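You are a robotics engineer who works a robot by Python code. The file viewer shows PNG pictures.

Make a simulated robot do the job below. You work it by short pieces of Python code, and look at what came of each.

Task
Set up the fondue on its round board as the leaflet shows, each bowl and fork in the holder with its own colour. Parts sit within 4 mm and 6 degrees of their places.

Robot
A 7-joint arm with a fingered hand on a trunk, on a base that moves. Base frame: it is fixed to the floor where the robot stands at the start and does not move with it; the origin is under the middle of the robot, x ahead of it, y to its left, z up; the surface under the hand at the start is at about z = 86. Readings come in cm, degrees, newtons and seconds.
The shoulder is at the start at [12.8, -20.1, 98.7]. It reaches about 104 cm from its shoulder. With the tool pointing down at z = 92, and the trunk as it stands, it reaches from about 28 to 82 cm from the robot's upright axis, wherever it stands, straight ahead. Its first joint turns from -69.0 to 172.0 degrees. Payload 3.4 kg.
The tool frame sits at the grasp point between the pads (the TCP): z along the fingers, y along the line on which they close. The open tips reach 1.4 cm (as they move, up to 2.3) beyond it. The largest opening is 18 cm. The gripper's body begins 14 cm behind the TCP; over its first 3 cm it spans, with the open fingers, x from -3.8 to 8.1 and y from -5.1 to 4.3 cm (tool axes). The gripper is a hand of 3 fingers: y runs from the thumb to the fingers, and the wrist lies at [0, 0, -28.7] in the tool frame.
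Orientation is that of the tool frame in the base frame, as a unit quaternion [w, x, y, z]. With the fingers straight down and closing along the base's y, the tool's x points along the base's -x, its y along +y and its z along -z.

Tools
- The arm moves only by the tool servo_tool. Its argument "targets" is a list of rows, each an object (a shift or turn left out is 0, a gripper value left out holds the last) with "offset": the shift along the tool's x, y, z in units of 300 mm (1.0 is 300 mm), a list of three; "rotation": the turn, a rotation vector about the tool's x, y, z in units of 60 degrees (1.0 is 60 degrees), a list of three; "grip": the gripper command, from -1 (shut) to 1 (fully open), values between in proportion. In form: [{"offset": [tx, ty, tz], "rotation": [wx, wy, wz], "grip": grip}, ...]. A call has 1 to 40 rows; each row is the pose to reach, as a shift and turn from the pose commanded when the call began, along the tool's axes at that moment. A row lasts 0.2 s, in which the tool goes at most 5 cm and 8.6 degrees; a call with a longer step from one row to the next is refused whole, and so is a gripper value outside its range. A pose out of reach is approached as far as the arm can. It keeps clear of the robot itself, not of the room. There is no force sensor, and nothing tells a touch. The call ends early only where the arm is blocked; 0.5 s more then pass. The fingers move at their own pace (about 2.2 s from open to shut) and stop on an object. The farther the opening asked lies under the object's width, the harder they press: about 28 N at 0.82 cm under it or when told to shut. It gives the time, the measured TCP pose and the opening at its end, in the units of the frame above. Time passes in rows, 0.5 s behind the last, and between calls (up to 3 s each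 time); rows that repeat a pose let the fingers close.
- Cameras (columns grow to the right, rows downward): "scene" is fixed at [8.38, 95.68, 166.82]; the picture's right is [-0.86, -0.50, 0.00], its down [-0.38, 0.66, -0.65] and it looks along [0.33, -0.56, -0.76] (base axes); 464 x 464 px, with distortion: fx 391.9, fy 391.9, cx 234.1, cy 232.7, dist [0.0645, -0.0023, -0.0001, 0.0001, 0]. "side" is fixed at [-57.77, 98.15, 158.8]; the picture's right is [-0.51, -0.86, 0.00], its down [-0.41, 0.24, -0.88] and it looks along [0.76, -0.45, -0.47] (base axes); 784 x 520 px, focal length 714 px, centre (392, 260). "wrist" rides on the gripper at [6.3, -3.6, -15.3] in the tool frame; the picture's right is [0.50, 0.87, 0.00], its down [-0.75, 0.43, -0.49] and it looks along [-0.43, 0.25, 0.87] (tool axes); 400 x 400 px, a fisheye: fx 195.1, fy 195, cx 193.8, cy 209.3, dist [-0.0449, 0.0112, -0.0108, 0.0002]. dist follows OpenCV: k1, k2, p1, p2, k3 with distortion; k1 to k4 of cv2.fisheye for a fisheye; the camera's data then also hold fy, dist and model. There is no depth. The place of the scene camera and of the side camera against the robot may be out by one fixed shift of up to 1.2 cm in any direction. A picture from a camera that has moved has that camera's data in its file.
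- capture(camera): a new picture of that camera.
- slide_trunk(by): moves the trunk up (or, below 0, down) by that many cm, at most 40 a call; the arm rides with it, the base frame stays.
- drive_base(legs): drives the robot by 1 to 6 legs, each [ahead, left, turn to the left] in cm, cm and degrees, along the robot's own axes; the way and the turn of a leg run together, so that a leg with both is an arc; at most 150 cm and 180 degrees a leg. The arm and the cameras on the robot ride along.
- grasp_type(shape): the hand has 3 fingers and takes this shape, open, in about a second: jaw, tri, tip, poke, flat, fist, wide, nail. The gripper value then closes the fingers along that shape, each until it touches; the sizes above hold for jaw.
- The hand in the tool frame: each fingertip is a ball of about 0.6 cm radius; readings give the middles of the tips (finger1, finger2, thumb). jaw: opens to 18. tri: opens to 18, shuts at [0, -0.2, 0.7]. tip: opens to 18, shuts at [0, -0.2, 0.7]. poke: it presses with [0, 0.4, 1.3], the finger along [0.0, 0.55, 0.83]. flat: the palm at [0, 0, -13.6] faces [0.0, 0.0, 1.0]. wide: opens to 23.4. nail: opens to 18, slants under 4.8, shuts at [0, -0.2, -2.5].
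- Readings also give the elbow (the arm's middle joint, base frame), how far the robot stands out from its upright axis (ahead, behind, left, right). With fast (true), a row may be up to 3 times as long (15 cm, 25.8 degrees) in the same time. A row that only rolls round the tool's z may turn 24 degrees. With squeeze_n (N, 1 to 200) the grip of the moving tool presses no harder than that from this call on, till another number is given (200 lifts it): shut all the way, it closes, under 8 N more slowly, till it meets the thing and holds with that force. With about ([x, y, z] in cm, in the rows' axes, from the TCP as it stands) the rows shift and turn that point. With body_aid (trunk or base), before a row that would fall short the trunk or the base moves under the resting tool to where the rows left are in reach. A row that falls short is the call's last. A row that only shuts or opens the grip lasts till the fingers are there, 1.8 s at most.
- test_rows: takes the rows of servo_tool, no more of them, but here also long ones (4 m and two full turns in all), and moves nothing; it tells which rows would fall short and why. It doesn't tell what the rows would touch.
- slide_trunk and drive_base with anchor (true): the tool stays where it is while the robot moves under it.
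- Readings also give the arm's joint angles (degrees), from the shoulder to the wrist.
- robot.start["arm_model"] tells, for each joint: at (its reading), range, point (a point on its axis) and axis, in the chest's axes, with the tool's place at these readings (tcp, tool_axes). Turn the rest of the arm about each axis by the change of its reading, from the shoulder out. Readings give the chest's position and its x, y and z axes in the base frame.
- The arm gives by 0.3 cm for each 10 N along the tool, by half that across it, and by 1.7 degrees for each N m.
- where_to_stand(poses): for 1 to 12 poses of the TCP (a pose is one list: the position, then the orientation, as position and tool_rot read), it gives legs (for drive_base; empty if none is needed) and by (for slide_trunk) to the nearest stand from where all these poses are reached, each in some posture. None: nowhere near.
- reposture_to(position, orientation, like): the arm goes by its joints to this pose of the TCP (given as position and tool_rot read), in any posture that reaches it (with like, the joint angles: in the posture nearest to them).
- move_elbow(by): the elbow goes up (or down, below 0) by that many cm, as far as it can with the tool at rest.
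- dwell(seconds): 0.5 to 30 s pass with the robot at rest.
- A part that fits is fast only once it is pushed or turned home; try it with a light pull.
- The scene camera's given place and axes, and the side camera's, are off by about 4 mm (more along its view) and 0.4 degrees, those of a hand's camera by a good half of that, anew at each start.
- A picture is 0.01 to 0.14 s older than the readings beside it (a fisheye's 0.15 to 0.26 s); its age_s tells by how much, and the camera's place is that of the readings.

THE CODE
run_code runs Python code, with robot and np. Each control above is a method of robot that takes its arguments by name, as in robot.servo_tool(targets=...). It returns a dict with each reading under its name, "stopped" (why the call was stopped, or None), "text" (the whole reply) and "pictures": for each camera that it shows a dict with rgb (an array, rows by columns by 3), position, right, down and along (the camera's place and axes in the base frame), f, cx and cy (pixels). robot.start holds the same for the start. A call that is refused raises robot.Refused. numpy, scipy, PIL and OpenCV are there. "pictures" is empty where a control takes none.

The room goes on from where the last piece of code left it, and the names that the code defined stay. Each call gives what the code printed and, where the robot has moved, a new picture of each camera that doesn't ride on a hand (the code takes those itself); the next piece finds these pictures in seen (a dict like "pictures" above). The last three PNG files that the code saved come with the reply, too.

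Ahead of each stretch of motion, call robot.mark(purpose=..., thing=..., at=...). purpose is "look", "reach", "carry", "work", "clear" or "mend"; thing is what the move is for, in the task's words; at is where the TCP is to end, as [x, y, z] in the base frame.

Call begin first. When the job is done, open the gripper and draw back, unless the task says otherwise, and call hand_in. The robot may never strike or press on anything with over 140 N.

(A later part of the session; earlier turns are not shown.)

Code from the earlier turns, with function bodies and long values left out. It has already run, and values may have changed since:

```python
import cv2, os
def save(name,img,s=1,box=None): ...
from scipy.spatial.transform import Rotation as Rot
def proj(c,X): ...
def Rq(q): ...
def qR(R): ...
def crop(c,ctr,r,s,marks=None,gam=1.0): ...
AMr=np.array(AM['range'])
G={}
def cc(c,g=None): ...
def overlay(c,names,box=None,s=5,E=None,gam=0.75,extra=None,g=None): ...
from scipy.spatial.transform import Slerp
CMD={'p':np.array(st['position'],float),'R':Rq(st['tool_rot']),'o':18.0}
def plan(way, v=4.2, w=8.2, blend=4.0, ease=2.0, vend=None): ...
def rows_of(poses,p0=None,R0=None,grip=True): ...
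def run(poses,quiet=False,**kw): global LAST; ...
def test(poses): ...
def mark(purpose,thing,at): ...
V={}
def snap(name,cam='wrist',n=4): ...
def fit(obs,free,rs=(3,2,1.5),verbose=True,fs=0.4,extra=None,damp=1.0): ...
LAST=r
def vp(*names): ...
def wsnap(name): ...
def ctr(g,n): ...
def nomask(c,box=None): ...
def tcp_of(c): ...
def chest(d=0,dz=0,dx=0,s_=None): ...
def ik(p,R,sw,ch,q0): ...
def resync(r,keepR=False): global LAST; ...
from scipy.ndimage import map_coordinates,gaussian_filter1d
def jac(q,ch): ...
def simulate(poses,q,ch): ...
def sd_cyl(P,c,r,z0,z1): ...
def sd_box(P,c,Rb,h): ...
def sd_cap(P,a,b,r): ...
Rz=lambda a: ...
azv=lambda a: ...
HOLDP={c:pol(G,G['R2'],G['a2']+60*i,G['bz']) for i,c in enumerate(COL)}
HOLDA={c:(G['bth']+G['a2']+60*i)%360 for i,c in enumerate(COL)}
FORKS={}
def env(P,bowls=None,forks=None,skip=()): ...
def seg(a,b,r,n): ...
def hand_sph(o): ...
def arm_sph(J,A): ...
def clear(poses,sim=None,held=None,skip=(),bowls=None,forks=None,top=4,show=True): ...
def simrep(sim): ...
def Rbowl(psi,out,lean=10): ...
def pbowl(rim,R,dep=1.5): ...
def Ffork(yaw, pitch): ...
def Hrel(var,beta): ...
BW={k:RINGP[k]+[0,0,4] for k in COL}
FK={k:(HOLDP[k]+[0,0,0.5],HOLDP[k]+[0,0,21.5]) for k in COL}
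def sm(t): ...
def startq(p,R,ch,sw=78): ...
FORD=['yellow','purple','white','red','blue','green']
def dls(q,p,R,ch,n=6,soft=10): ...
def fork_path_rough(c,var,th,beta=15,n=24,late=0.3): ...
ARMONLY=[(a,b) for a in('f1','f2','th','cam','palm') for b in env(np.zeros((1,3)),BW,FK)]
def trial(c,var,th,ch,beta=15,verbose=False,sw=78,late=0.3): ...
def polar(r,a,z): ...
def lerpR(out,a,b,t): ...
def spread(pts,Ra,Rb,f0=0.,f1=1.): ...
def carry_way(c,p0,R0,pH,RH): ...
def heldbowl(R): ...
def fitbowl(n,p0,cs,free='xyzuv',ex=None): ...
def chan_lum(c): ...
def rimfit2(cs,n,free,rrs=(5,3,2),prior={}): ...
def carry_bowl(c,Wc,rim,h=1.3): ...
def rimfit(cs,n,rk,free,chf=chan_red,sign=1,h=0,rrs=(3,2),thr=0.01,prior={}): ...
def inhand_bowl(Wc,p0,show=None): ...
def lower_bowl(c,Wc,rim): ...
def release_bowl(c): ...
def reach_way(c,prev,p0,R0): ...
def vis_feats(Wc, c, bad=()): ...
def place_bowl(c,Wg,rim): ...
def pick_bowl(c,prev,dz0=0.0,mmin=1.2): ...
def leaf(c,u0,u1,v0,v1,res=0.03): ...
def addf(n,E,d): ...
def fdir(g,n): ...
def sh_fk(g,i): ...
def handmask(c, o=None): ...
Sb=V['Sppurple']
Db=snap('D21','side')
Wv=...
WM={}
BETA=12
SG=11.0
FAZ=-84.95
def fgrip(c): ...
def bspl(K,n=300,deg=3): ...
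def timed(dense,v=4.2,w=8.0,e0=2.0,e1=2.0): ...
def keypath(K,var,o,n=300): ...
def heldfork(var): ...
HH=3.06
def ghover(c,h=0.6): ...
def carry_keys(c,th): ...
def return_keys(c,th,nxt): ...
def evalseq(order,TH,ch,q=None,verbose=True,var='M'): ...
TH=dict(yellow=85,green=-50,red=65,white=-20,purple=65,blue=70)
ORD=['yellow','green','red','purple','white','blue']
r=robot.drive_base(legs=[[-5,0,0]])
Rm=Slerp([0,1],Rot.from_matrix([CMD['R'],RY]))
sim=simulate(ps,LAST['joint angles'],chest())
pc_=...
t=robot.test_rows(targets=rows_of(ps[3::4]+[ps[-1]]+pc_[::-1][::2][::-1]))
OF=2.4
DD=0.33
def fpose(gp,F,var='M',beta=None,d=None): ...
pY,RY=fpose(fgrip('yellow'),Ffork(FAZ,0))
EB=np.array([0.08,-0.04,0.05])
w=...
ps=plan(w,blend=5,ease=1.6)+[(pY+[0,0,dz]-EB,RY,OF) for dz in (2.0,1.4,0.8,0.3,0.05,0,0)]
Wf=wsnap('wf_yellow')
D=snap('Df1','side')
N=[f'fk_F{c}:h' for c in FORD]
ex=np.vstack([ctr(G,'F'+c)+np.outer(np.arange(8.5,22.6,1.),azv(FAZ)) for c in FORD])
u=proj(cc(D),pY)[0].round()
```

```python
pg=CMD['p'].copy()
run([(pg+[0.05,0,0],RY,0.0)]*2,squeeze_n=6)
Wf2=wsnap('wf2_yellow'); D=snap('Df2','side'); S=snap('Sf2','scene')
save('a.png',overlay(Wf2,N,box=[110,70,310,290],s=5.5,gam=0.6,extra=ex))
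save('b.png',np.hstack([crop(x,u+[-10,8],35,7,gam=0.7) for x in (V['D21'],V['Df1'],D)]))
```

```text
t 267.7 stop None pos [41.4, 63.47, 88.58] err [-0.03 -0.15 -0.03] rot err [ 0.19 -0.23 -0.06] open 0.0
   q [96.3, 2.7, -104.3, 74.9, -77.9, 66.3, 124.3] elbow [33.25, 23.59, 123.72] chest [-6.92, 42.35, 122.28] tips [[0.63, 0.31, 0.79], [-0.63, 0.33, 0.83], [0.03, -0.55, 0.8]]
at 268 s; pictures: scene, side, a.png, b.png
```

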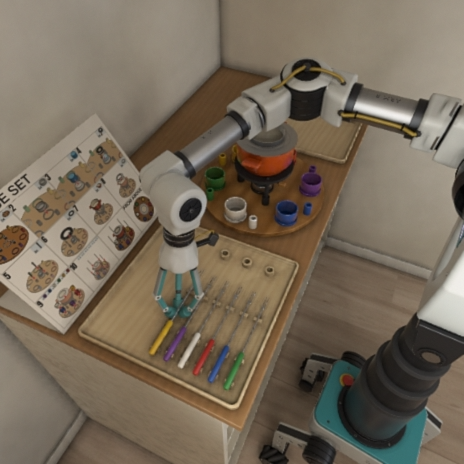

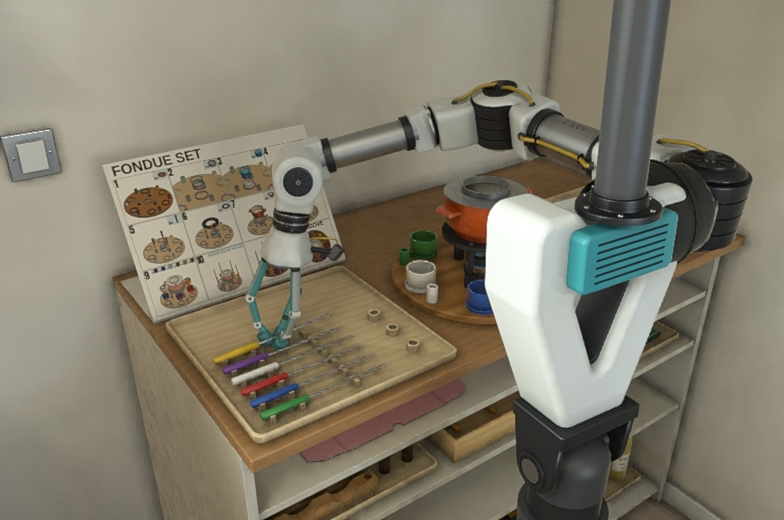

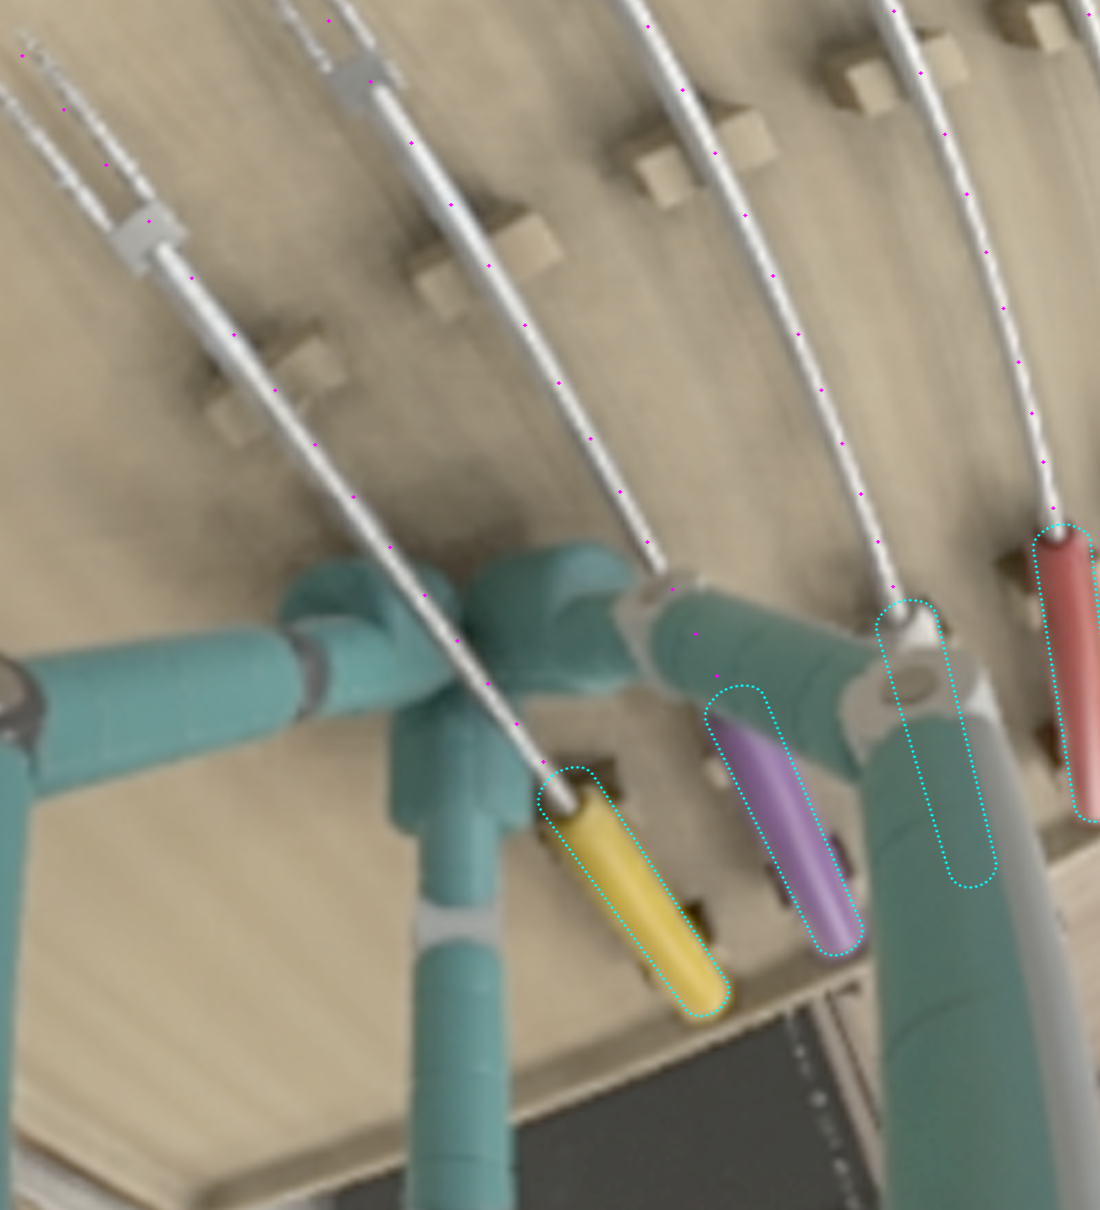

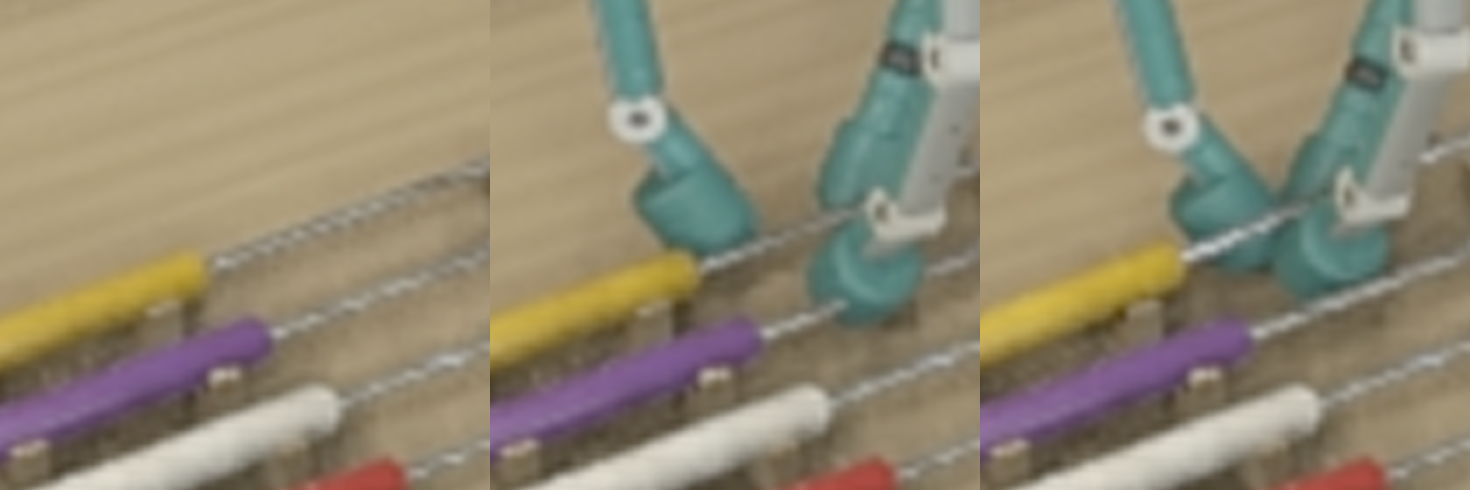

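```python
def forkortho(c,E,z,s0=-1.5,s1=10,l0=-11,l1=3,res=0.015):
    ss=np.arange(s0,s1,res); ls=np.arange(l1,l0,-res); Sx,Lx=np.meshgrid(ss,ls)
    X=E*[1,1,0]+[0,0,z]+np.outer(Sx.ravel(),azv(FAZ))+np.outer(Lx.ravel(),azv(FAZ+90)); uv=proj(cc(c),X).astype(np.float32)
    im=cv2.remap(c['rgb'],uv[:,0].reshape(Sx.shape),uv[:,1].reshape(Sx.shape),cv2.INTER_CUBIC); im=(255*(im/255.)**0.6).astype(np.uint8)
    for s in range(int(np.ceil(s0)),int(s1)+1):
        x=int((s-s0)/res); cv2.line(im,(x,0),(x,12),(255,0,0),1); cv2.putText(im,str(s),(x+2,24),0,0.45,(255,0,0),1)
    for l in range(int(np.ceil(l0)),int(l1)+1):
        y=int((l1-l)/res); cv2.line(im,(0,y),(12,y),(255,0,0),1); cv2.putText(im,str(l),(14,y+4),0,0.45,(255,0,0),1)
    return im
E=ctr(G,'Fyellow')
save('a.png',np.hstack([forkortho(Wf,E,87.7),forkortho(V['Sppurple'],E,87.7)]))
save('b.png',crop(V['D21'],(288,408),32,16,gam=0.7,marks=proj(cc(V['D21']),np.array([ctr(G,'Fgreen')*[1,1,0]+azv(FAZ)*s+azv(FAZ-90)*0.85+[0,0,z] for s in (1.15,1.65,6.25,6.75) for z in (86.6,87.7)]))))
```

```text
at 268 s; pictures: a.png, b.png
```

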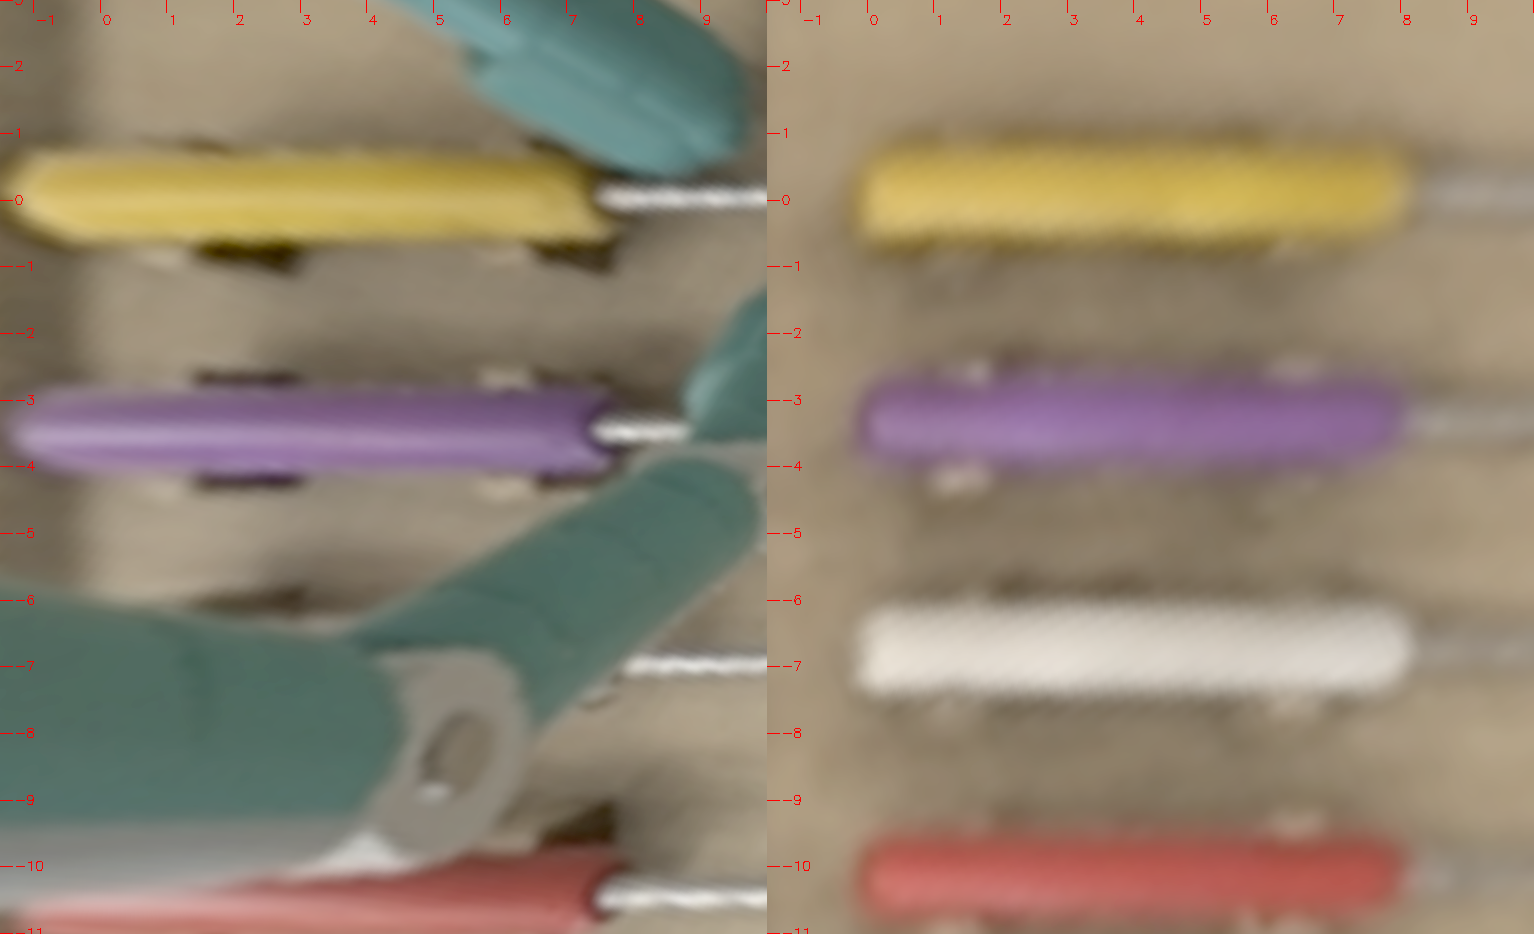

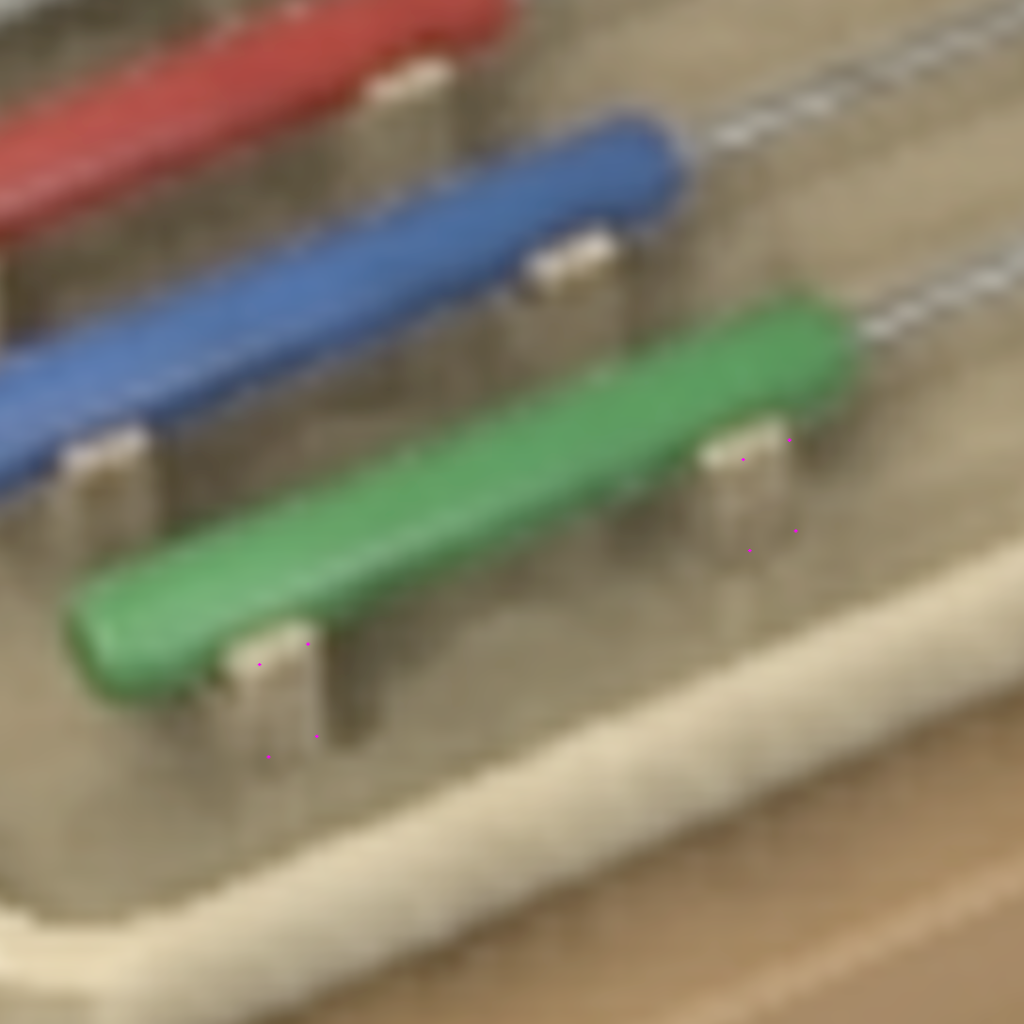

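```python
def Rx(a): return Rot.from_euler('x',a,degrees=True).as_matrix()
for nm,zg in (('H2',92.7),('H4',93.85)):
  for beta in (12,18):
    for var in 'AM':
        out=[]
        for rel in range(-105,106,15):
            th=HOLDA['red']+180+rel; p,R=fpose(HOLDP['red']*[1,1,0]+[0,0,zg],Ffork(th,90),var,beta,0.4)
            out.append(round(float(clear([(p,R,2.6)],bowls=BW,forks={k:v for k,v in FK.items() if k!='red'},skip=('hred',),show=False)[0]),1))
        print(nm,beta,var,out)
print('rel',list(range(-105,106,15)))
def rough(c,var,th,beta,zg,sg,late,n=30):
    g0=ctr(G,'F'+c)+azv(FAZ)*sg; g1=HOLDP[c]*[1,1,0]+[0,0,zg]; ps=[(*fpose(g0,Ffork(FAZ,0),var,beta),2)]
    far=c in('yellow','red','purple','blue')
    for t in np.linspace(0,1,n):
        g=(g0+[0,0,14 if far else 8])*(1-t)+(g1+[0,0,12 if far else 8])*t+[0,0,(11 if far else 2)*np.sin(np.pi*t)]
        ps.append((*fpose(g,Ffork(FAZ+(th-FAZ)*min(1,t/0.9),90*np.clip((t-late)/(1-late),0,1)),var,beta),2))
    for dz in (6,3,0): ps.append((*fpose(g1+[0,0,dz],Ffork(th,90),var,beta),2))
    return ps
def trial2(c,var,th,ch,beta=15,zg=93.85,sg=6.2,late=0.4,sw=85,j7=None,verbose=False):
    ps=rough(c,var,th,beta,zg,sg,late); 
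    q,e=ik(ps[0][0],ps[0][1],sw,ch,np.array([100,3,-100,75,-78,66,dict(A=64,M=124,R=-176,L=4)[var] if j7 is None else j7]))
    if (q<AMr[:,0]+1).any() or (q>AMr[:,1]-1).any(): q,e=dls(np.clip(q,AMr[:,0]+2,AMr[:,1]-2),ps[0][0],ps[0][1],ch,30)[:2]
    if e>0.2: return -99,'pick X'
    sim=simulate(ps,q,ch); Q=np.array([s[0] for s in sim]); err=max(s[1] for s in sim); m=np.minimum(Q-AMr[:,0],AMr[:,1]-Q).min(0)
    if verbose: print(np.c_[Q,[s[1] for s in sim]].round().astype(int))
    if err>0.3: return -err,f'X J{m.argmin()+1}'
    cl,s=clear(ps[-1:],sim[-1:],bowls=BW,forks={},skip=ARMONLY,show=False,top=1)
    return min(m.min(),cl*2.5,np.abs(Q[:,5]).min()/2),f'm{m.min():.0f}(J{m.argmin()+1}) minJ6 {np.abs(Q[:,5]).min():.0f} step {np.abs(np.diff(Q[1:-3],axis=0)).max():.0f} q0 {Q[0].round().astype(int).tolist()} q {Q[-1].round().astype(int).tolist()} {s}'
OPT=dict(yellow=[(v,t) for v in 'AR' for t in (82,95,82-360,95-360)],red=[(v,t) for v in 'AR' for t in (22,40,60,40-360,60-360,85-360)]+[('M',t) for t in (95,108)],
  purple=[('M',t) for t in (40,55,70)]+[('A',t) for t in (-35,-15,10)],blue=[('M',t) for t in (-20,55,70)]+[('A',t) for t in (-80,-60,-40)],white=[('M',t) for t in (-50,-30,-10,10)]+[('A',t) for t in (-50,-30)],green=[('M',t) for t in (-47,-60)])
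for d,dx,dz in [(0,0,0),(0,5,0),(-8,5,0),(0,0,10)]:
    ch=chest(d,dz,dx); print('stand',d,dx,dz)
    for c in OPT:
        rs=sorted([(*trial2(c,v,t,ch,sw=sw,late=la),v,t,sw,la) for v,t in OPT[c] for sw in (85,62) for la in (0.3,0.65)],key=lambda x:-x[0])
        for r_ in rs[:1]: print('    ',c,r_[2:],r_[1])
```

```text
H2 12 A [-2.0, 1.0, 0.9, 0.8, 0.9, 1.1, 1.5, 1.7, 1.6, 1.4, 1.3, 1.2, 0.1, -2.3, -2.7]
H2 12 M [-2.3, -2.7, -1.9, -0.7, 0.5, 1.2, 1.5, 1.8, 1.9, 1.9, 1.9, 1.6, 1.4, 1.5, -2.0]
H2 18 A [-1.3, 1.2, 1.1, 1.0, 1.0, 1.2, 1.5, 1.7, 2.0, 1.9, 1.8, 1.8, 0.1, -2.2, -2.2]
H2 18 M [-2.1, -2.2, -1.8, -0.6, 0.6, 1.3, 1.6, 1.9, 2.2, 2.5, 2.5, 2.0, 1.8, 1.9, -1.3]
H4 12 A [-2.0, 2.1, 2.0, 2.0, 2.0, 2.1, 2.3, 2.4, 2.6, 2.6, 2.5, 1.9, 0.1, -2.0, -2.0]
H4 12 M [-1.6, -1.6, -1.5, -0.7, 0.5, 1.2, 1.6, 1.9, 2.2, 2.5, 2.9, 2.6, 2.5, 2.1, -2.0]
H4 18 A [-1.3, 1.9, 2.2, 2.1, 2.1, 2.2, 2.3, 2.4, 2.6, 2.9, 3.0, 2.0, 0.1, -1.1, -1.1]
H4 18 M [-1.0, -1.0, -1.0, -0.6, 0.6, 1.3, 1.7, 2.0, 2.3, 2.7, 3.0, 3.0, 2.9, 1.9, -1.3]
rel [-105, -90, -75, -60, -45, -30, -15, 0, 15, 30, 45, 60, 75, 90, 105]
stand 0 0 0
     yellow ('A', -278, 62, 0.3) m5(J7) minJ6 52 step 8 q0 [106, -5, -120, 73, -57, 52, 59] q [82, 45, -132, 37, 21, 89, 145] hous-counter 4.6@0
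     red ('R', -300, 85, 0.65) m15(J7) minJ6 59 step 16 q0 [93, 1, -98, 90, -89, 67, -157] q [83, 81, -121, 78, 12, 62, -97] hous-counter 4.8@0
     purple ('M', 70, 85, 0.3) m9(J6) minJ6 54 step 21 q0 [92, 0, -99, 76, -83, 67, 130] q [86, 97, -125, 94, -3, 67, -159] hous-counter 7.6@0
     blue ('M', 70, 62, 0.65) m6(J6) minJ6 43 step 26 q0 [110, -4, -116, 95, -72, 48, 144] q [94, 103, -136, 121, -8, 43, -159] hous-counter 10.1@0
     white ('A', -30, 85, 0.3) m4(J2) minJ6 67 step 5 q0 [92, 1, -98, 84, -86, 67, 77] q [113, -19, -137, 121, -115, 108, 82] hous-counter 11.5@0
     green ('M', -47, 85, 0.3) m8(J6) minJ6 67 step 4 q0 [93, 0, -98, 99, -92, 67, 154] q [106, -5, -134, 90, -123, 105, 113] hous-counter 10.5@0
stand 0 5 0
     yellow ('A', -265, 62, 0.3) m8(J6) minJ6 50 step 10 q0 [108, -5, -119, 81, -63, 50, 69] q [78, 39, -135, 23, 20, 107, 142] hous-counter 4.8@0
     red ('R', -300, 85, 0.3) m15(J6) minJ6 57 step 10 q0 [93, 0, -98, 97, -92, 67, -148] q [90, 88, -128, 85, 9, 61, -99] hous-counter 4.9@0
     purple ('M', 70, 85, 0.3) m6(J4) minJ6 55 step 22 q0 [92, 0, -98, 85, -87, 67, 139] q [99, 106, -135, 98, -11, 69, -156] hous-counter 7.2@0
     blue ('A', -60, 85, 0.3) m4(J2) minJ6 68 step 5 q0 [93, -1, -98, 101, -94, 68, 98] q [107, -19, -141, 125, -86, 108, 109] hous-counter 8.2@0
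     white ('A', -50, 85, 0.65) m2(J2) minJ6 67 step 7 q0 [93, 0, -98, 92, -89, 67, 86] q [110, -21, -134, 109, -97, 113, 84] hous-counter 10.5@0
     green ('M', -47, 62, 0.65) m8(J3) minJ6 48 step 5 q0 [111, -7, -112, 105, -81, 48, 162] q [111, -10, -139, 97, -113, 103, 123] hous-counter 10.5@0
stand -8 5 0
     yellow ('A', -265, 62, 0.3) m7(J2) minJ6 53 step 7 q0 [106, -16, -118, 68, -59, 53, 68] q [88, 45, -134, 52, 15, 87, 141] hous-counter 4.9@0
     red ('R', -300, 85, 0.3) m11(J2) minJ6 45 step 12 q0 [92, -12, -98, 84, -90, 67, -149] q [87, 90, -124, 100, 9, 47, -101] hous-counter 5.1@0
     purple ('M', 70, 62, 0.65) m6(J6) minJ6 52 step 25 q0 [107, -16, -117, 73, -62, 52, 133] q [102, 108, -139, 111, -15, 57, -153] hous-counter 6.9@0
     blue ('A', -80, 62, 0.3) m3(J2) minJ6 49 step 5 q0 [109, -17, -112, 89, -73, 49, 94] q [108, -20, -137, 104, -69, 111, 99] hous-counter 9.4@0
     white ('M', -10, 85, 0.3) X J2
     green ('M', -47, 85, 0.3) m5(J2) minJ6 68 step 4 q0 [92, -14, -97, 92, -93, 68, 161] q [108, -18, -135, 87, -111, 107, 119] hous-counter 10.5@0
stand 0 0 10
     yellow ('A', -278, 85, 0.3) X J7
     red ('R', -300, 85, 0.3) m14(J7) minJ6 50 step 10 q0 [85, 0, -105, 85, -95, 60, -158] q [62, 72, -110, 67, 18, 65, -107] hous-counter 5.6@0
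     purple ('M', 70, 85, 0.65) X J7
     blue ('A', -80, 85, 0.3) m2(J3) minJ6 60 step 4 q0 [85, -1, -105, 91, -98, 60, 88] q [94, -8, -144, 96, -89, 111, 95] hous-counter 9.9@0
     white ('A', -50, 85, 0.65) m3(J2) minJ6 60 step 7 q0 [85, -1, -104, 80, -92, 60, 76] q [96, -20, -142, 93, -109, 110, 79] hous-counter 10.5@0
     green ('M', -47, 85, 0.65) m8(J6) minJ6 61 step 5 q0 [85, -1, -105, 95, -100, 61, 153] q [93, -6, -136, 80, -130, 104, 115] hous-counter 10.5@0
at 268 s; pictures: none, as the robot has not moved
```

```python
BETA=15; SG=3.9; DD=0.45; OF=2.7; DEPTH=1.9
def ghover(c,h=0.5): return HOLDP[c]+[0,0,HH+h+SG]
def gins(c): return HOLDP[c]+[0,0,HH-DEPTH+SG]
def carry_keys(c,th,pp=(10,45,85),yy=(0.45,0.85,1.0),zt=None):
    g0=fgrip(c); g1=ghover(c); o=azv(HOLDA[c]); Y=lambda f:FAZ+(th-FAZ)*f; k=lambda g,f,pi:[*g,Y(f),pi]
    if abs(th-FAZ)<100 and c in('green','white','blue'):
        m=(g0+g1)/2; mo=m+(azv(HOLDA[c])*4 if c=='blue' else 0)
        return [k(g0,0,0),k(g0+[0,0,3.5],0,0),k(g0+[0,0,8],0.05,12),k([*mo[:2],101],0.6,70),k(g1+o*3+[0,0,4],1,90),k(g1+[0,0,2.5],1,90),k(g1,1,90)]
    a=g0*0.7+g1*0.3; b=g0*0.3+g1*0.7; zt=zt or dict(yellow=110,red=116,purple=113,blue=110)[c]
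    return [k(g0,0,0),k(g0+[0,0,4],0,0),k(g0+[0,0,13],0.08,0),k([*a[:2],zt],yy[0],pp[0]),k([*b[:2],zt+2],yy[1],pp[1]),k([*(g1+o*3)[:2],zt],yy[2],pp[2]),k(g1+o*2+[0,0,6],1,90),k(g1+[0,0,2.5],1,90),k(g1,1,90)]
def return_keys(c,th,nxt,pp=(10,45,85),yy=(0.45,0.85,1.0),zt=None):
    g1=gins(c)+[0,0,0.4]; g0=fgrip(nxt); o=azv(HOLDA[c]); b=-azv(th); Y=lambda f:FAZ+(th-FAZ)*f; k=lambda g,f,pi:[*g,Y(f),pi]
    A_=g0*0.7+g1*0.3; B_=g0*0.3+g1*0.7
    if abs(th-FAZ)<100 and c in('green','white','blue'):
        return [k(g1,1,90),k(g1+b*2.5+[0,0,1.2],1,90),k(g1+b*6+[0,0,4],1,88),k([*(g1*0.4+g0*0.6)[:2],101],0.5,45),k(g0+[0,0,10],0,5),k(g0+[0,0,4],0,0),k(g0,0,0)]
    zt=zt or 114
    return [k(g1,1,90),k(g1+b*2.5+[0,0,1.2],1,90),k(g1+b*4+o*1.5+[0,0,8],1,90),k([*(g1+b*3.5+o*2)[:2],zt],yy[2],pp[2]),k([*B_[:2],zt+2],yy[1],pp[1]),k([*A_[:2],zt-2],yy[0],pp[0]),k(g0+[0,0,13],0.06,0),k(g0+[0,0,4],0,0),k(g0,0,0)]
def heldfork(var):
    p,R=fpose(np.zeros(3),np.eye(3),var); s=np.arange(0.5,22.5,1.0); return (np.outer(s-SG,[1,0,0])-p)@R,np.where(s<7.8,0.55,0.25)
def evalpath(ps,q,ch,held=None,forks=None,skip=(),a=3,b=None,clr=True):
    sim=simulate(ps,q,ch); Q=np.array([s[0] for s in sim]); err=max(s[1] for s in sim); m=np.minimum(Q-AMr[:,0],AMr[:,1]-Q).min(0)
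    cl,s=clear(ps[a:b],sim[a:b],held=held,bowls=BW,forks=forks,skip=skip,show=False,top=4) if clr else (9,'')
    return dict(err=err,m=m.min(),q=Q[-1],cl=cl,Q=Q,sim=sim,s=f'n {len(ps)} err {err:.1f} m{m.min():.0f}(J{m.argmin()+1}) minJ6 {np.abs(Q[:,5]).min():.0f} step {np.abs(np.diff(Q,axis=0)).max():.0f} q {Q[-1].round().astype(int).tolist()} {s}')
def topick(q,p0,R0,c,var,ch):
    p1,R1=fpose(fgrip(c),Ffork(FAZ,0),var); sl=Slerp([0,1],Rot.from_matrix([R0,R1]))
    return simulate([(p0*(1-t)+p1*t,sl(t).as_matrix(),0) for t in np.linspace(0,1,12)],q,ch)[-1][0]
ch=chest(); res=[]
for c,ths in (('yellow',(-278,-268,-258)),('red',(-335,-315,-295,-275,-255))):
    qA=topick(LAST['joint angles'],CMD['p'],CMD['R'],c,'A',ch); print(c,qA.round()); res=[]
    for sw in (None,70,58):
        q0=qA if sw is None else ik(*fpose(fgrip(c),Ffork(FAZ,0),'A'),sw,ch,qA)[0]
        for th in ths:
            for pp,yy in (((10,45,85),(0.45,0.85,1)),((5,20,60),(0.45,0.85,1)),((25,65,90),(0.45,0.85,1)),((10,45,85),(0.3,0.65,0.95)),((0,15,50),(0.3,0.65,0.95)),((20,50,85),(0.6,0.95,1))):
                ps=timed(keypath(carry_keys(c,th,pp,yy),'A',1.6,120))+[(*fpose(gins(c),Ffork(th,90),'A'),1.6)]
                r_=evalpath(ps,q0,ch,clr=False); res.append((r_['m']-100*(r_['err']>0.2),sw,th,pp,yy,r_['s']))
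    for sw in (None,70,58):
        for r_ in sorted([x for x in res if x[1]==sw],key=lambda x:-x[0])[:2]: print('  ',r_[1:])
```

```text
yellow [  93.   -5. -100.   68.  -80.   67.   65.]
   (None, -278, (0, 15, 50), (0.3, 0.65, 0.95), 'n 34 err 0.0 m5(J7) minJ6 68 step 9 q [67, 41, -87, 23, -13, 95, 154] ')
   (None, -278, (25, 65, 90), (0.45, 0.85, 1), 'n 34 err 0.0 m2(J7) minJ6 68 step 8 q [69, 42, -98, 26, -4, 93, 152] ')
   (70, -278, (0, 15, 50), (0.3, 0.65, 0.95), 'n 34 err 0.0 m9(J7) minJ6 59 step 8 q [75, 43, -115, 30, 10, 91, 149] ')
   (70, -278, (25, 65, 90), (0.45, 0.85, 1), 'n 34 err 0.0 m7(J7) minJ6 59 step 8 q [75, 43, -117, 30, 11, 91, 148] ')
   (58, -278, (25, 65, 90), (0.45, 0.85, 1), 'n 34 err 0.0 m7(J3) minJ6 51 step 8 q [79, 43, -129, 33, 21, 90, 145] ')
   (58, -278, (10, 45, 85), (0.45, 0.85, 1), 'n 34 err 0.0 m6(J3) minJ6 51 step 8 q [79, 43, -129, 33, 20, 91, 145] ')
red [  96.   -3. -102.   87.  -84.   63.   83.]
   (None, -275, (0, 15, 50), (0.3, 0.65, 0.95), 'n 34 err 0.0 m6(J6) minJ6 64 step 9 q [69, 55, -108, 28, 1, 105, 144] ')
   (None, -295, (10, 45, 85), (0.3, 0.65, 0.95), 'n 36 err 0.0 m3(J7) minJ6 64 step 8 q [83, 76, -123, 70, 12, 70, 141] ')
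   (70, -275, (0, 15, 50), (0.3, 0.65, 0.95), 'n 34 err 0.0 m10(J6) minJ6 56 step 9 q [75, 55, -124, 31, 12, 104, 140] ')
   (70, -275, (25, 65, 90), (0.45, 0.85, 1), 'n 35 err 0.0 m7(J7) minJ6 56 step 7 q [78, 55, -131, 33, 16, 103, 139] ')
   (58, -275, (25, 65, 90), (0.45, 0.85, 1), 'n 35 err 0.0 m7(J3) minJ6 47 step 7 q [80, 54, -137, 34, 20, 103, 137] ')
   (58, -295, (10, 45, 85), (0.3, 0.65, 0.95), 'n 36 err 0.0 m7(J3) minJ6 47 step 7 q [93, 74, -138, 71, 18, 70, 138] ')
at 268 s; pictures: none, as the robot has not moved
```

```python
p0=CMD['p'].copy(); R0=CMD['R']
pY,RY=fpose(fgrip('yellow'),Ffork(FAZ,0),'A')
mark('mend','yellow fork',pY)
run([(p0+[0,0,-0.1],R0,0.45),(p0+[0,0,-0.15],R0,0.9),(p0+[0.03,0,-0.1],R0,1.5),(p0+[0.08,0,0.1],R0,2.2),(p0+[0.1,0,0.8],R0,2.2),(p0+[0.1,0,1.9],R0,2.2)],quiet=True)
EB=np.array([-0.03,-0.08,0.0])
ps=plan([(p0+[0,1,3.2],Slerp([0,1],Rot.from_matrix([R0,RY]))(0.12).as_matrix(),OF),(pY+[0,0,3.0]-EB,RY,OF),(pY+[0,0,1.9]-EB,RY,OF)],blend=1,ease=1.2); ps+=ps[-1:]*2
assert test(ps); run(ps)
Wf=wsnap('wf3_yellow'); S=snap('Sf3','scene'); D=snap('Df3','side')
print(tcp_of(Wf)[0],pY)
save('a.png',overlay(Wf,N,box=[90,70,310,270],s=5.5,gam=0.6,extra=ex))
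save('b.png',np.hstack([crop(x,(275,345),62,6,gam=0.7) for x in (V['D21'],D)]))
```

```text
t 272.5 stop None pos [40.22, 70.58, 90.53] err [ 0.13 -0.04 -0.02] rot err [-0.2   0.01 -0.22] open 2.5
   q [93.9, -4.8, -98.8, 67.7, -79.7, 68.5, 65.6] elbow [32.58, 28.41, 122.51] chest [-6.95, 42.29, 122.24] tips [[1.71, 1.07, 0.72], [-1.68, 1.09, 0.83], [-0.02, -1.94, 0.85]]
[40.21855744 70.53505698 90.61584831] [40.0572395  70.54448676 88.64875147]
at 272 s; pictures: scene, side, a.png, b.png
```

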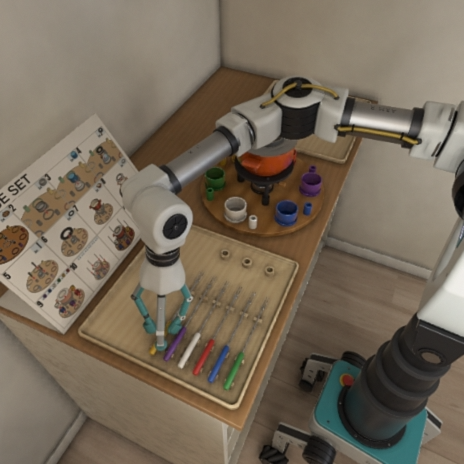

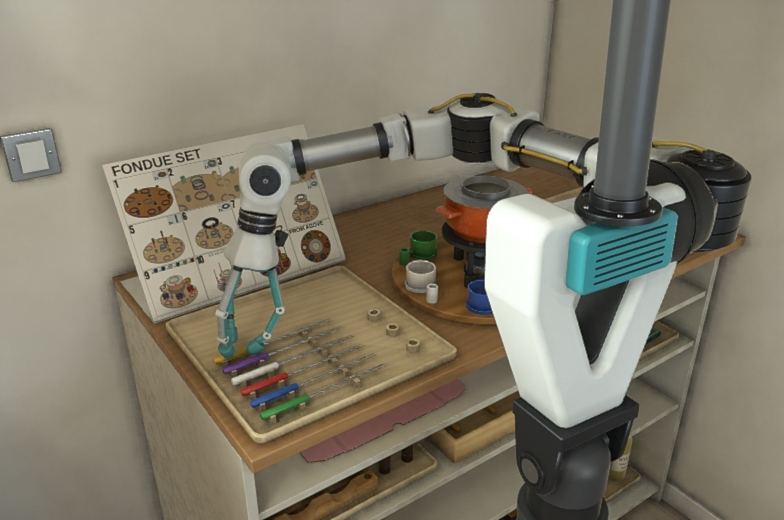

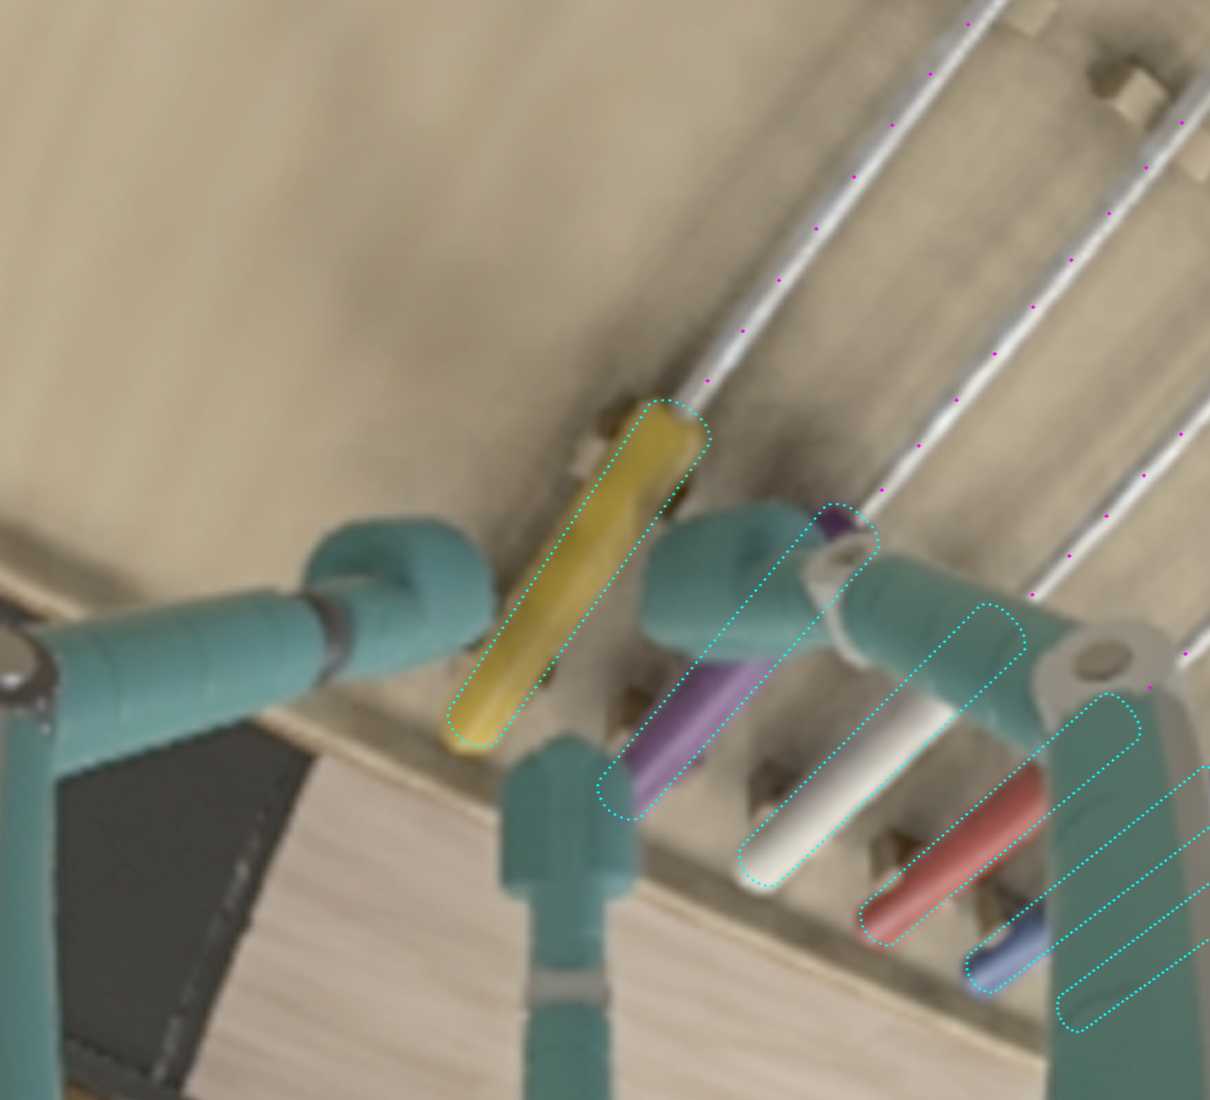

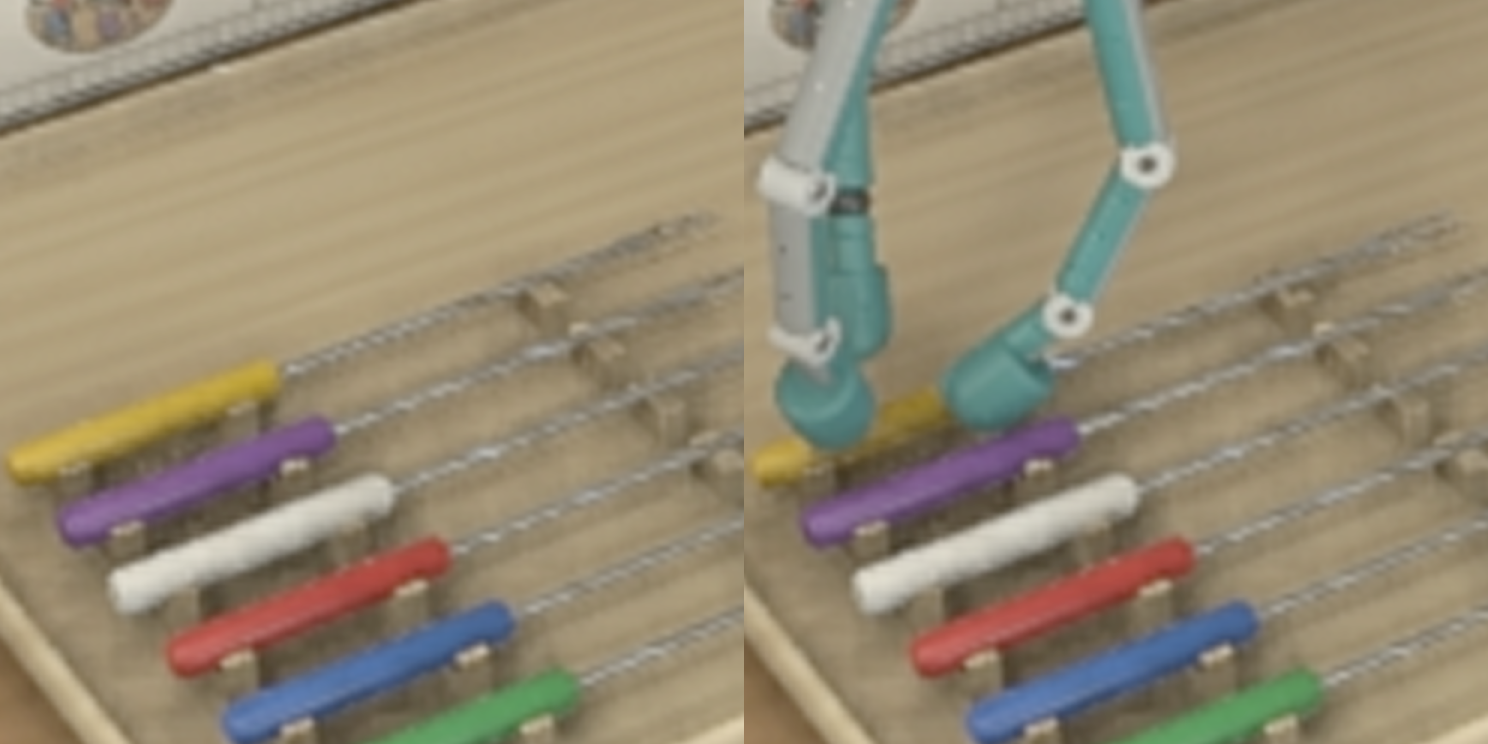

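```python
def chan_grey(c):
    a=c['rgb'].astype(float); return (a[...,2]+8)/(a[...,0]+8)
def ridge(c,P,Nn,w=4.0):
    ch=chan_grey(c); t=np.arange(-w,w+.01,0.2); out=[]
    for p,n in zip(P,Nn):
        q=p+np.outer(t,n); H_,W_=ch.shape
        if q.min()<1 or q[:,0].max()>W_-2 or q[:,1].max()>H_-2 or c['mask'][q[:,1].round().astype(int),q[:,0].round().astype(int)].any(): out.append(None); continue
        v=map_coordinates(ch,[q[:,1],q[:,0]],order=1); bg=np.interp(t,[t[1],t[-2]],[v[:3].mean(),v[-3:].mean()]); d=v-bg
        if d.max()<0.05: out.append(None); continue
        wv=np.clip(d-0.35*d.max(),0,None); out.append(p+n*(t@wv)/wv.sum())
    return out
def shaft_obs(c,n,ss=np.arange(8.6,19,0.3),w=4.0):
    c2=cc(c); X=ctr(G,n)+np.outer(ss,fdir(G,n)); P=proj(c2,X); T=proj(c2,X+0.1*fdir(G,n))-P; T/=np.linalg.norm(T,axis=1)[:,None]; Nn=np.c_[T[:,1],-T[:,0]]
    e=ridge(c,P,Nn,w); k=[i for i,x in enumerate(e) if x is not None]
    return (c,n,ss[k],np.array([e[i] for i in k]).reshape(-1,2),Nn[k])
def shaft_res(g,obs,sg=0.5):
    out=[np.zeros(0)]
    for c,n,ss,e,Nn in obs:
        if len(ss): d=np.sum((proj(cc(c,g),ctr(g,n)+np.outer(ss,fdir(g,n)))-e)*Nn,1)/sg; out.append(np.sign(d)*np.sqrt(np.log1p(d*d)))
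    return np.concatenate(out)
W1=handmask(V['wf_yellow']); W3=handmask(Wf); ST=FORD[1:]
addf('Fy0',ctr(G,'Fyellow'),fdir(G,'Fyellow'))
so=[shaft_obs(c,'F'+k) for c in (W1,W3,WM['wb_yellow'],WM['w18'],WM['wb_green'],handmask(V['wb_purple'])) for k in ST]+[shaft_obs(c,'Fy0') for c in (W1,WM['wb_yellow'],WM['w18'],WM['wb_green'])]+[shaft_obs(W3,'Fyellow')]
so+=[shaft_obs(c,'F'+k,w=2.5) for c in (nomask(Sb),nomask(Db)) for k in ST]
print([len(o[2]) for o in so])
nm=lambda c:'fk_Fy0:h' if c=='yellow' else f'fk_F{c}:h'
obs=[(nomask(Sb),[nm(c) for c in FORD]),(nomask(Db),[nm(c) for c in FORD])]+[(WM[k],[nm(c) for c in FORD if k in Wv[c]]) for k in WM]+[(W1,[nm(c) for c in ('yellow','purple','red')]),(W3,[f'fk_F{c}:h' for c in FORD[:5]])]
free=[n+a for n in ['F'+c for c in FORD]+['Fy0'] for a in 'xyzp']+['fr','fl']+[k for v in list(WM)+['wf_yellow','wf3_yellow','wb_purple'] for k in vp(v)]
fit(obs,free,rs=(2,1.5),extra=lambda g:np.r_[[(g[n+'z']-g['Fpurplez'])*50 for n in ['F'+c for c in FORD]+['Fy0']],shaft_res(g,so)])
print(tcp_of(Wf)[0],tcp_of(W1)[0],[round(float(np.degrees(np.arctan2(*fdir(G,'F'+c)[[1,0]]))),2) for c in FORD])
ex=np.vstack([ctr(G,'F'+c)+np.outer(np.arange(8.5,22.6,1.),fdir(G,'F'+c)) for c in FORD])
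save('a.png',overlay(Wf,N,box=[90,70,310,270],s=5.5,gam=0.6,extra=ex))
```

```text
[22, 31, 35, 35, 26, 35, 30, 27, 31, 35, 23, 26, 25, 25, 25, 35, 35, 28, 13, 7, 32, 26, 21, 11, 3, 0, 0, 0, 0, 16, 15, 21, 35, 25, 35, 35, 33, 33, 33, 34, 35, 35, 35, 35, 34]
Fyellowx 40.20±0.03; Fyellowy 74.77±0.07; Fyellowz 87.95±0.02; Fyellowp 0.15±0.02; Fpurplex 36.79±0.02; Fpurpley 74.40±0.04; Fpurplez 87.95±0.01; Fpurplep 0.06±0.01; Fwhitex 33.38±0.02; Fwhitey 74.09±0.04; Fwhitez 87.94±0.01; Fwhitep 0.06±0.01; Fredx 29.98±0.02; Fredy 73.83±0.04; Fredz 87.95±0.01; Fredp 0.06±0.01; Fbluex 26.58±0.02; Fbluey 73.49±0.04; Fbluez 87.95±0.01; Fbluep 0.07±0.02; Fgreenx 23.21±0.03; Fgreeny 73.09±0.05; Fgreenz 87.96±0.01; Fgreenp 0.08±0.02; Fy0x 40.18±0.02; Fy0y 74.71±0.04; Fy0z 87.92±0.02; Fy0p -0.02±0.01; fr 0.58±0.00; fl 7.80±0.03; wb_yellowt0 0.11±0.04; wb_yellowt1 0.03±0.05; wb_yellowt2 -0.17±0.06; wb_yellowr0 -0.12±0.08; wb_yellowr1 -0.00±0.09; wb_yellowr2 -0.01±0.06; wb_redt0 0.10±0.07; wb_redt1 0.05±0.07; wb_redt2 -0.09±0.06; wb_redr0 -0.06±0.09; wb_redr1 0.05±0.09; wb_redr2 0.00±0.10; wb_greent0 0.10±0.06; wb_greent1 -0.02±0.08; wb_greent2 -0.21±0.06; wb_greenr0 -0.13±0.08; wb_greenr1 0.06±0.09; wb_greenr2 0.03±0.08; w18t0 0.02±0.04; w18t1 0.04±0.06; w18t2 -0.00±0.05; w18r0 -0.02±0.08; w18r1 0.03±0.08; w18r2 0.06±0.06; wf_yellowt0 0.05±0.03; wf_yellowt1 0.01±0.05; wf_yellowt2 -0.08±0.03; wf_yellowr0 -0.04±0.08; wf_yellowr1 0.03±0.07; wf_yellowr2 0.03±0.07; wf3_yellowt0 -0.02±0.03; wf3_yellowt1 -0.06±0.06; wf3_yellowt2 -0.09±0.04; wf3_yellowr0 -0.07±0.08; wf3_yellowr1 0.03±0.08; wf3_yellowr2 0.05±0.07; wb_purplet0 0.03±0.08; wb_purplet1 0.00±0.09; wb_purplet2 -0.03±0.07; wb_purpler0 -0.02±0.10; wb_purpler1 0.03±0.09; wb_purpler2 0.00±0.10
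med px [0.22, 0.33, 0.29, 0.32, 0.28, 0.28, 0.28, 0.35]
[40.21296786 70.46374985 90.51932602] [41.3212784  63.49638737 88.5984885 ] [-85.44, -84.96, -84.97, -84.94, -84.98, -85.03]
at 272 s; pictures: a.png
```

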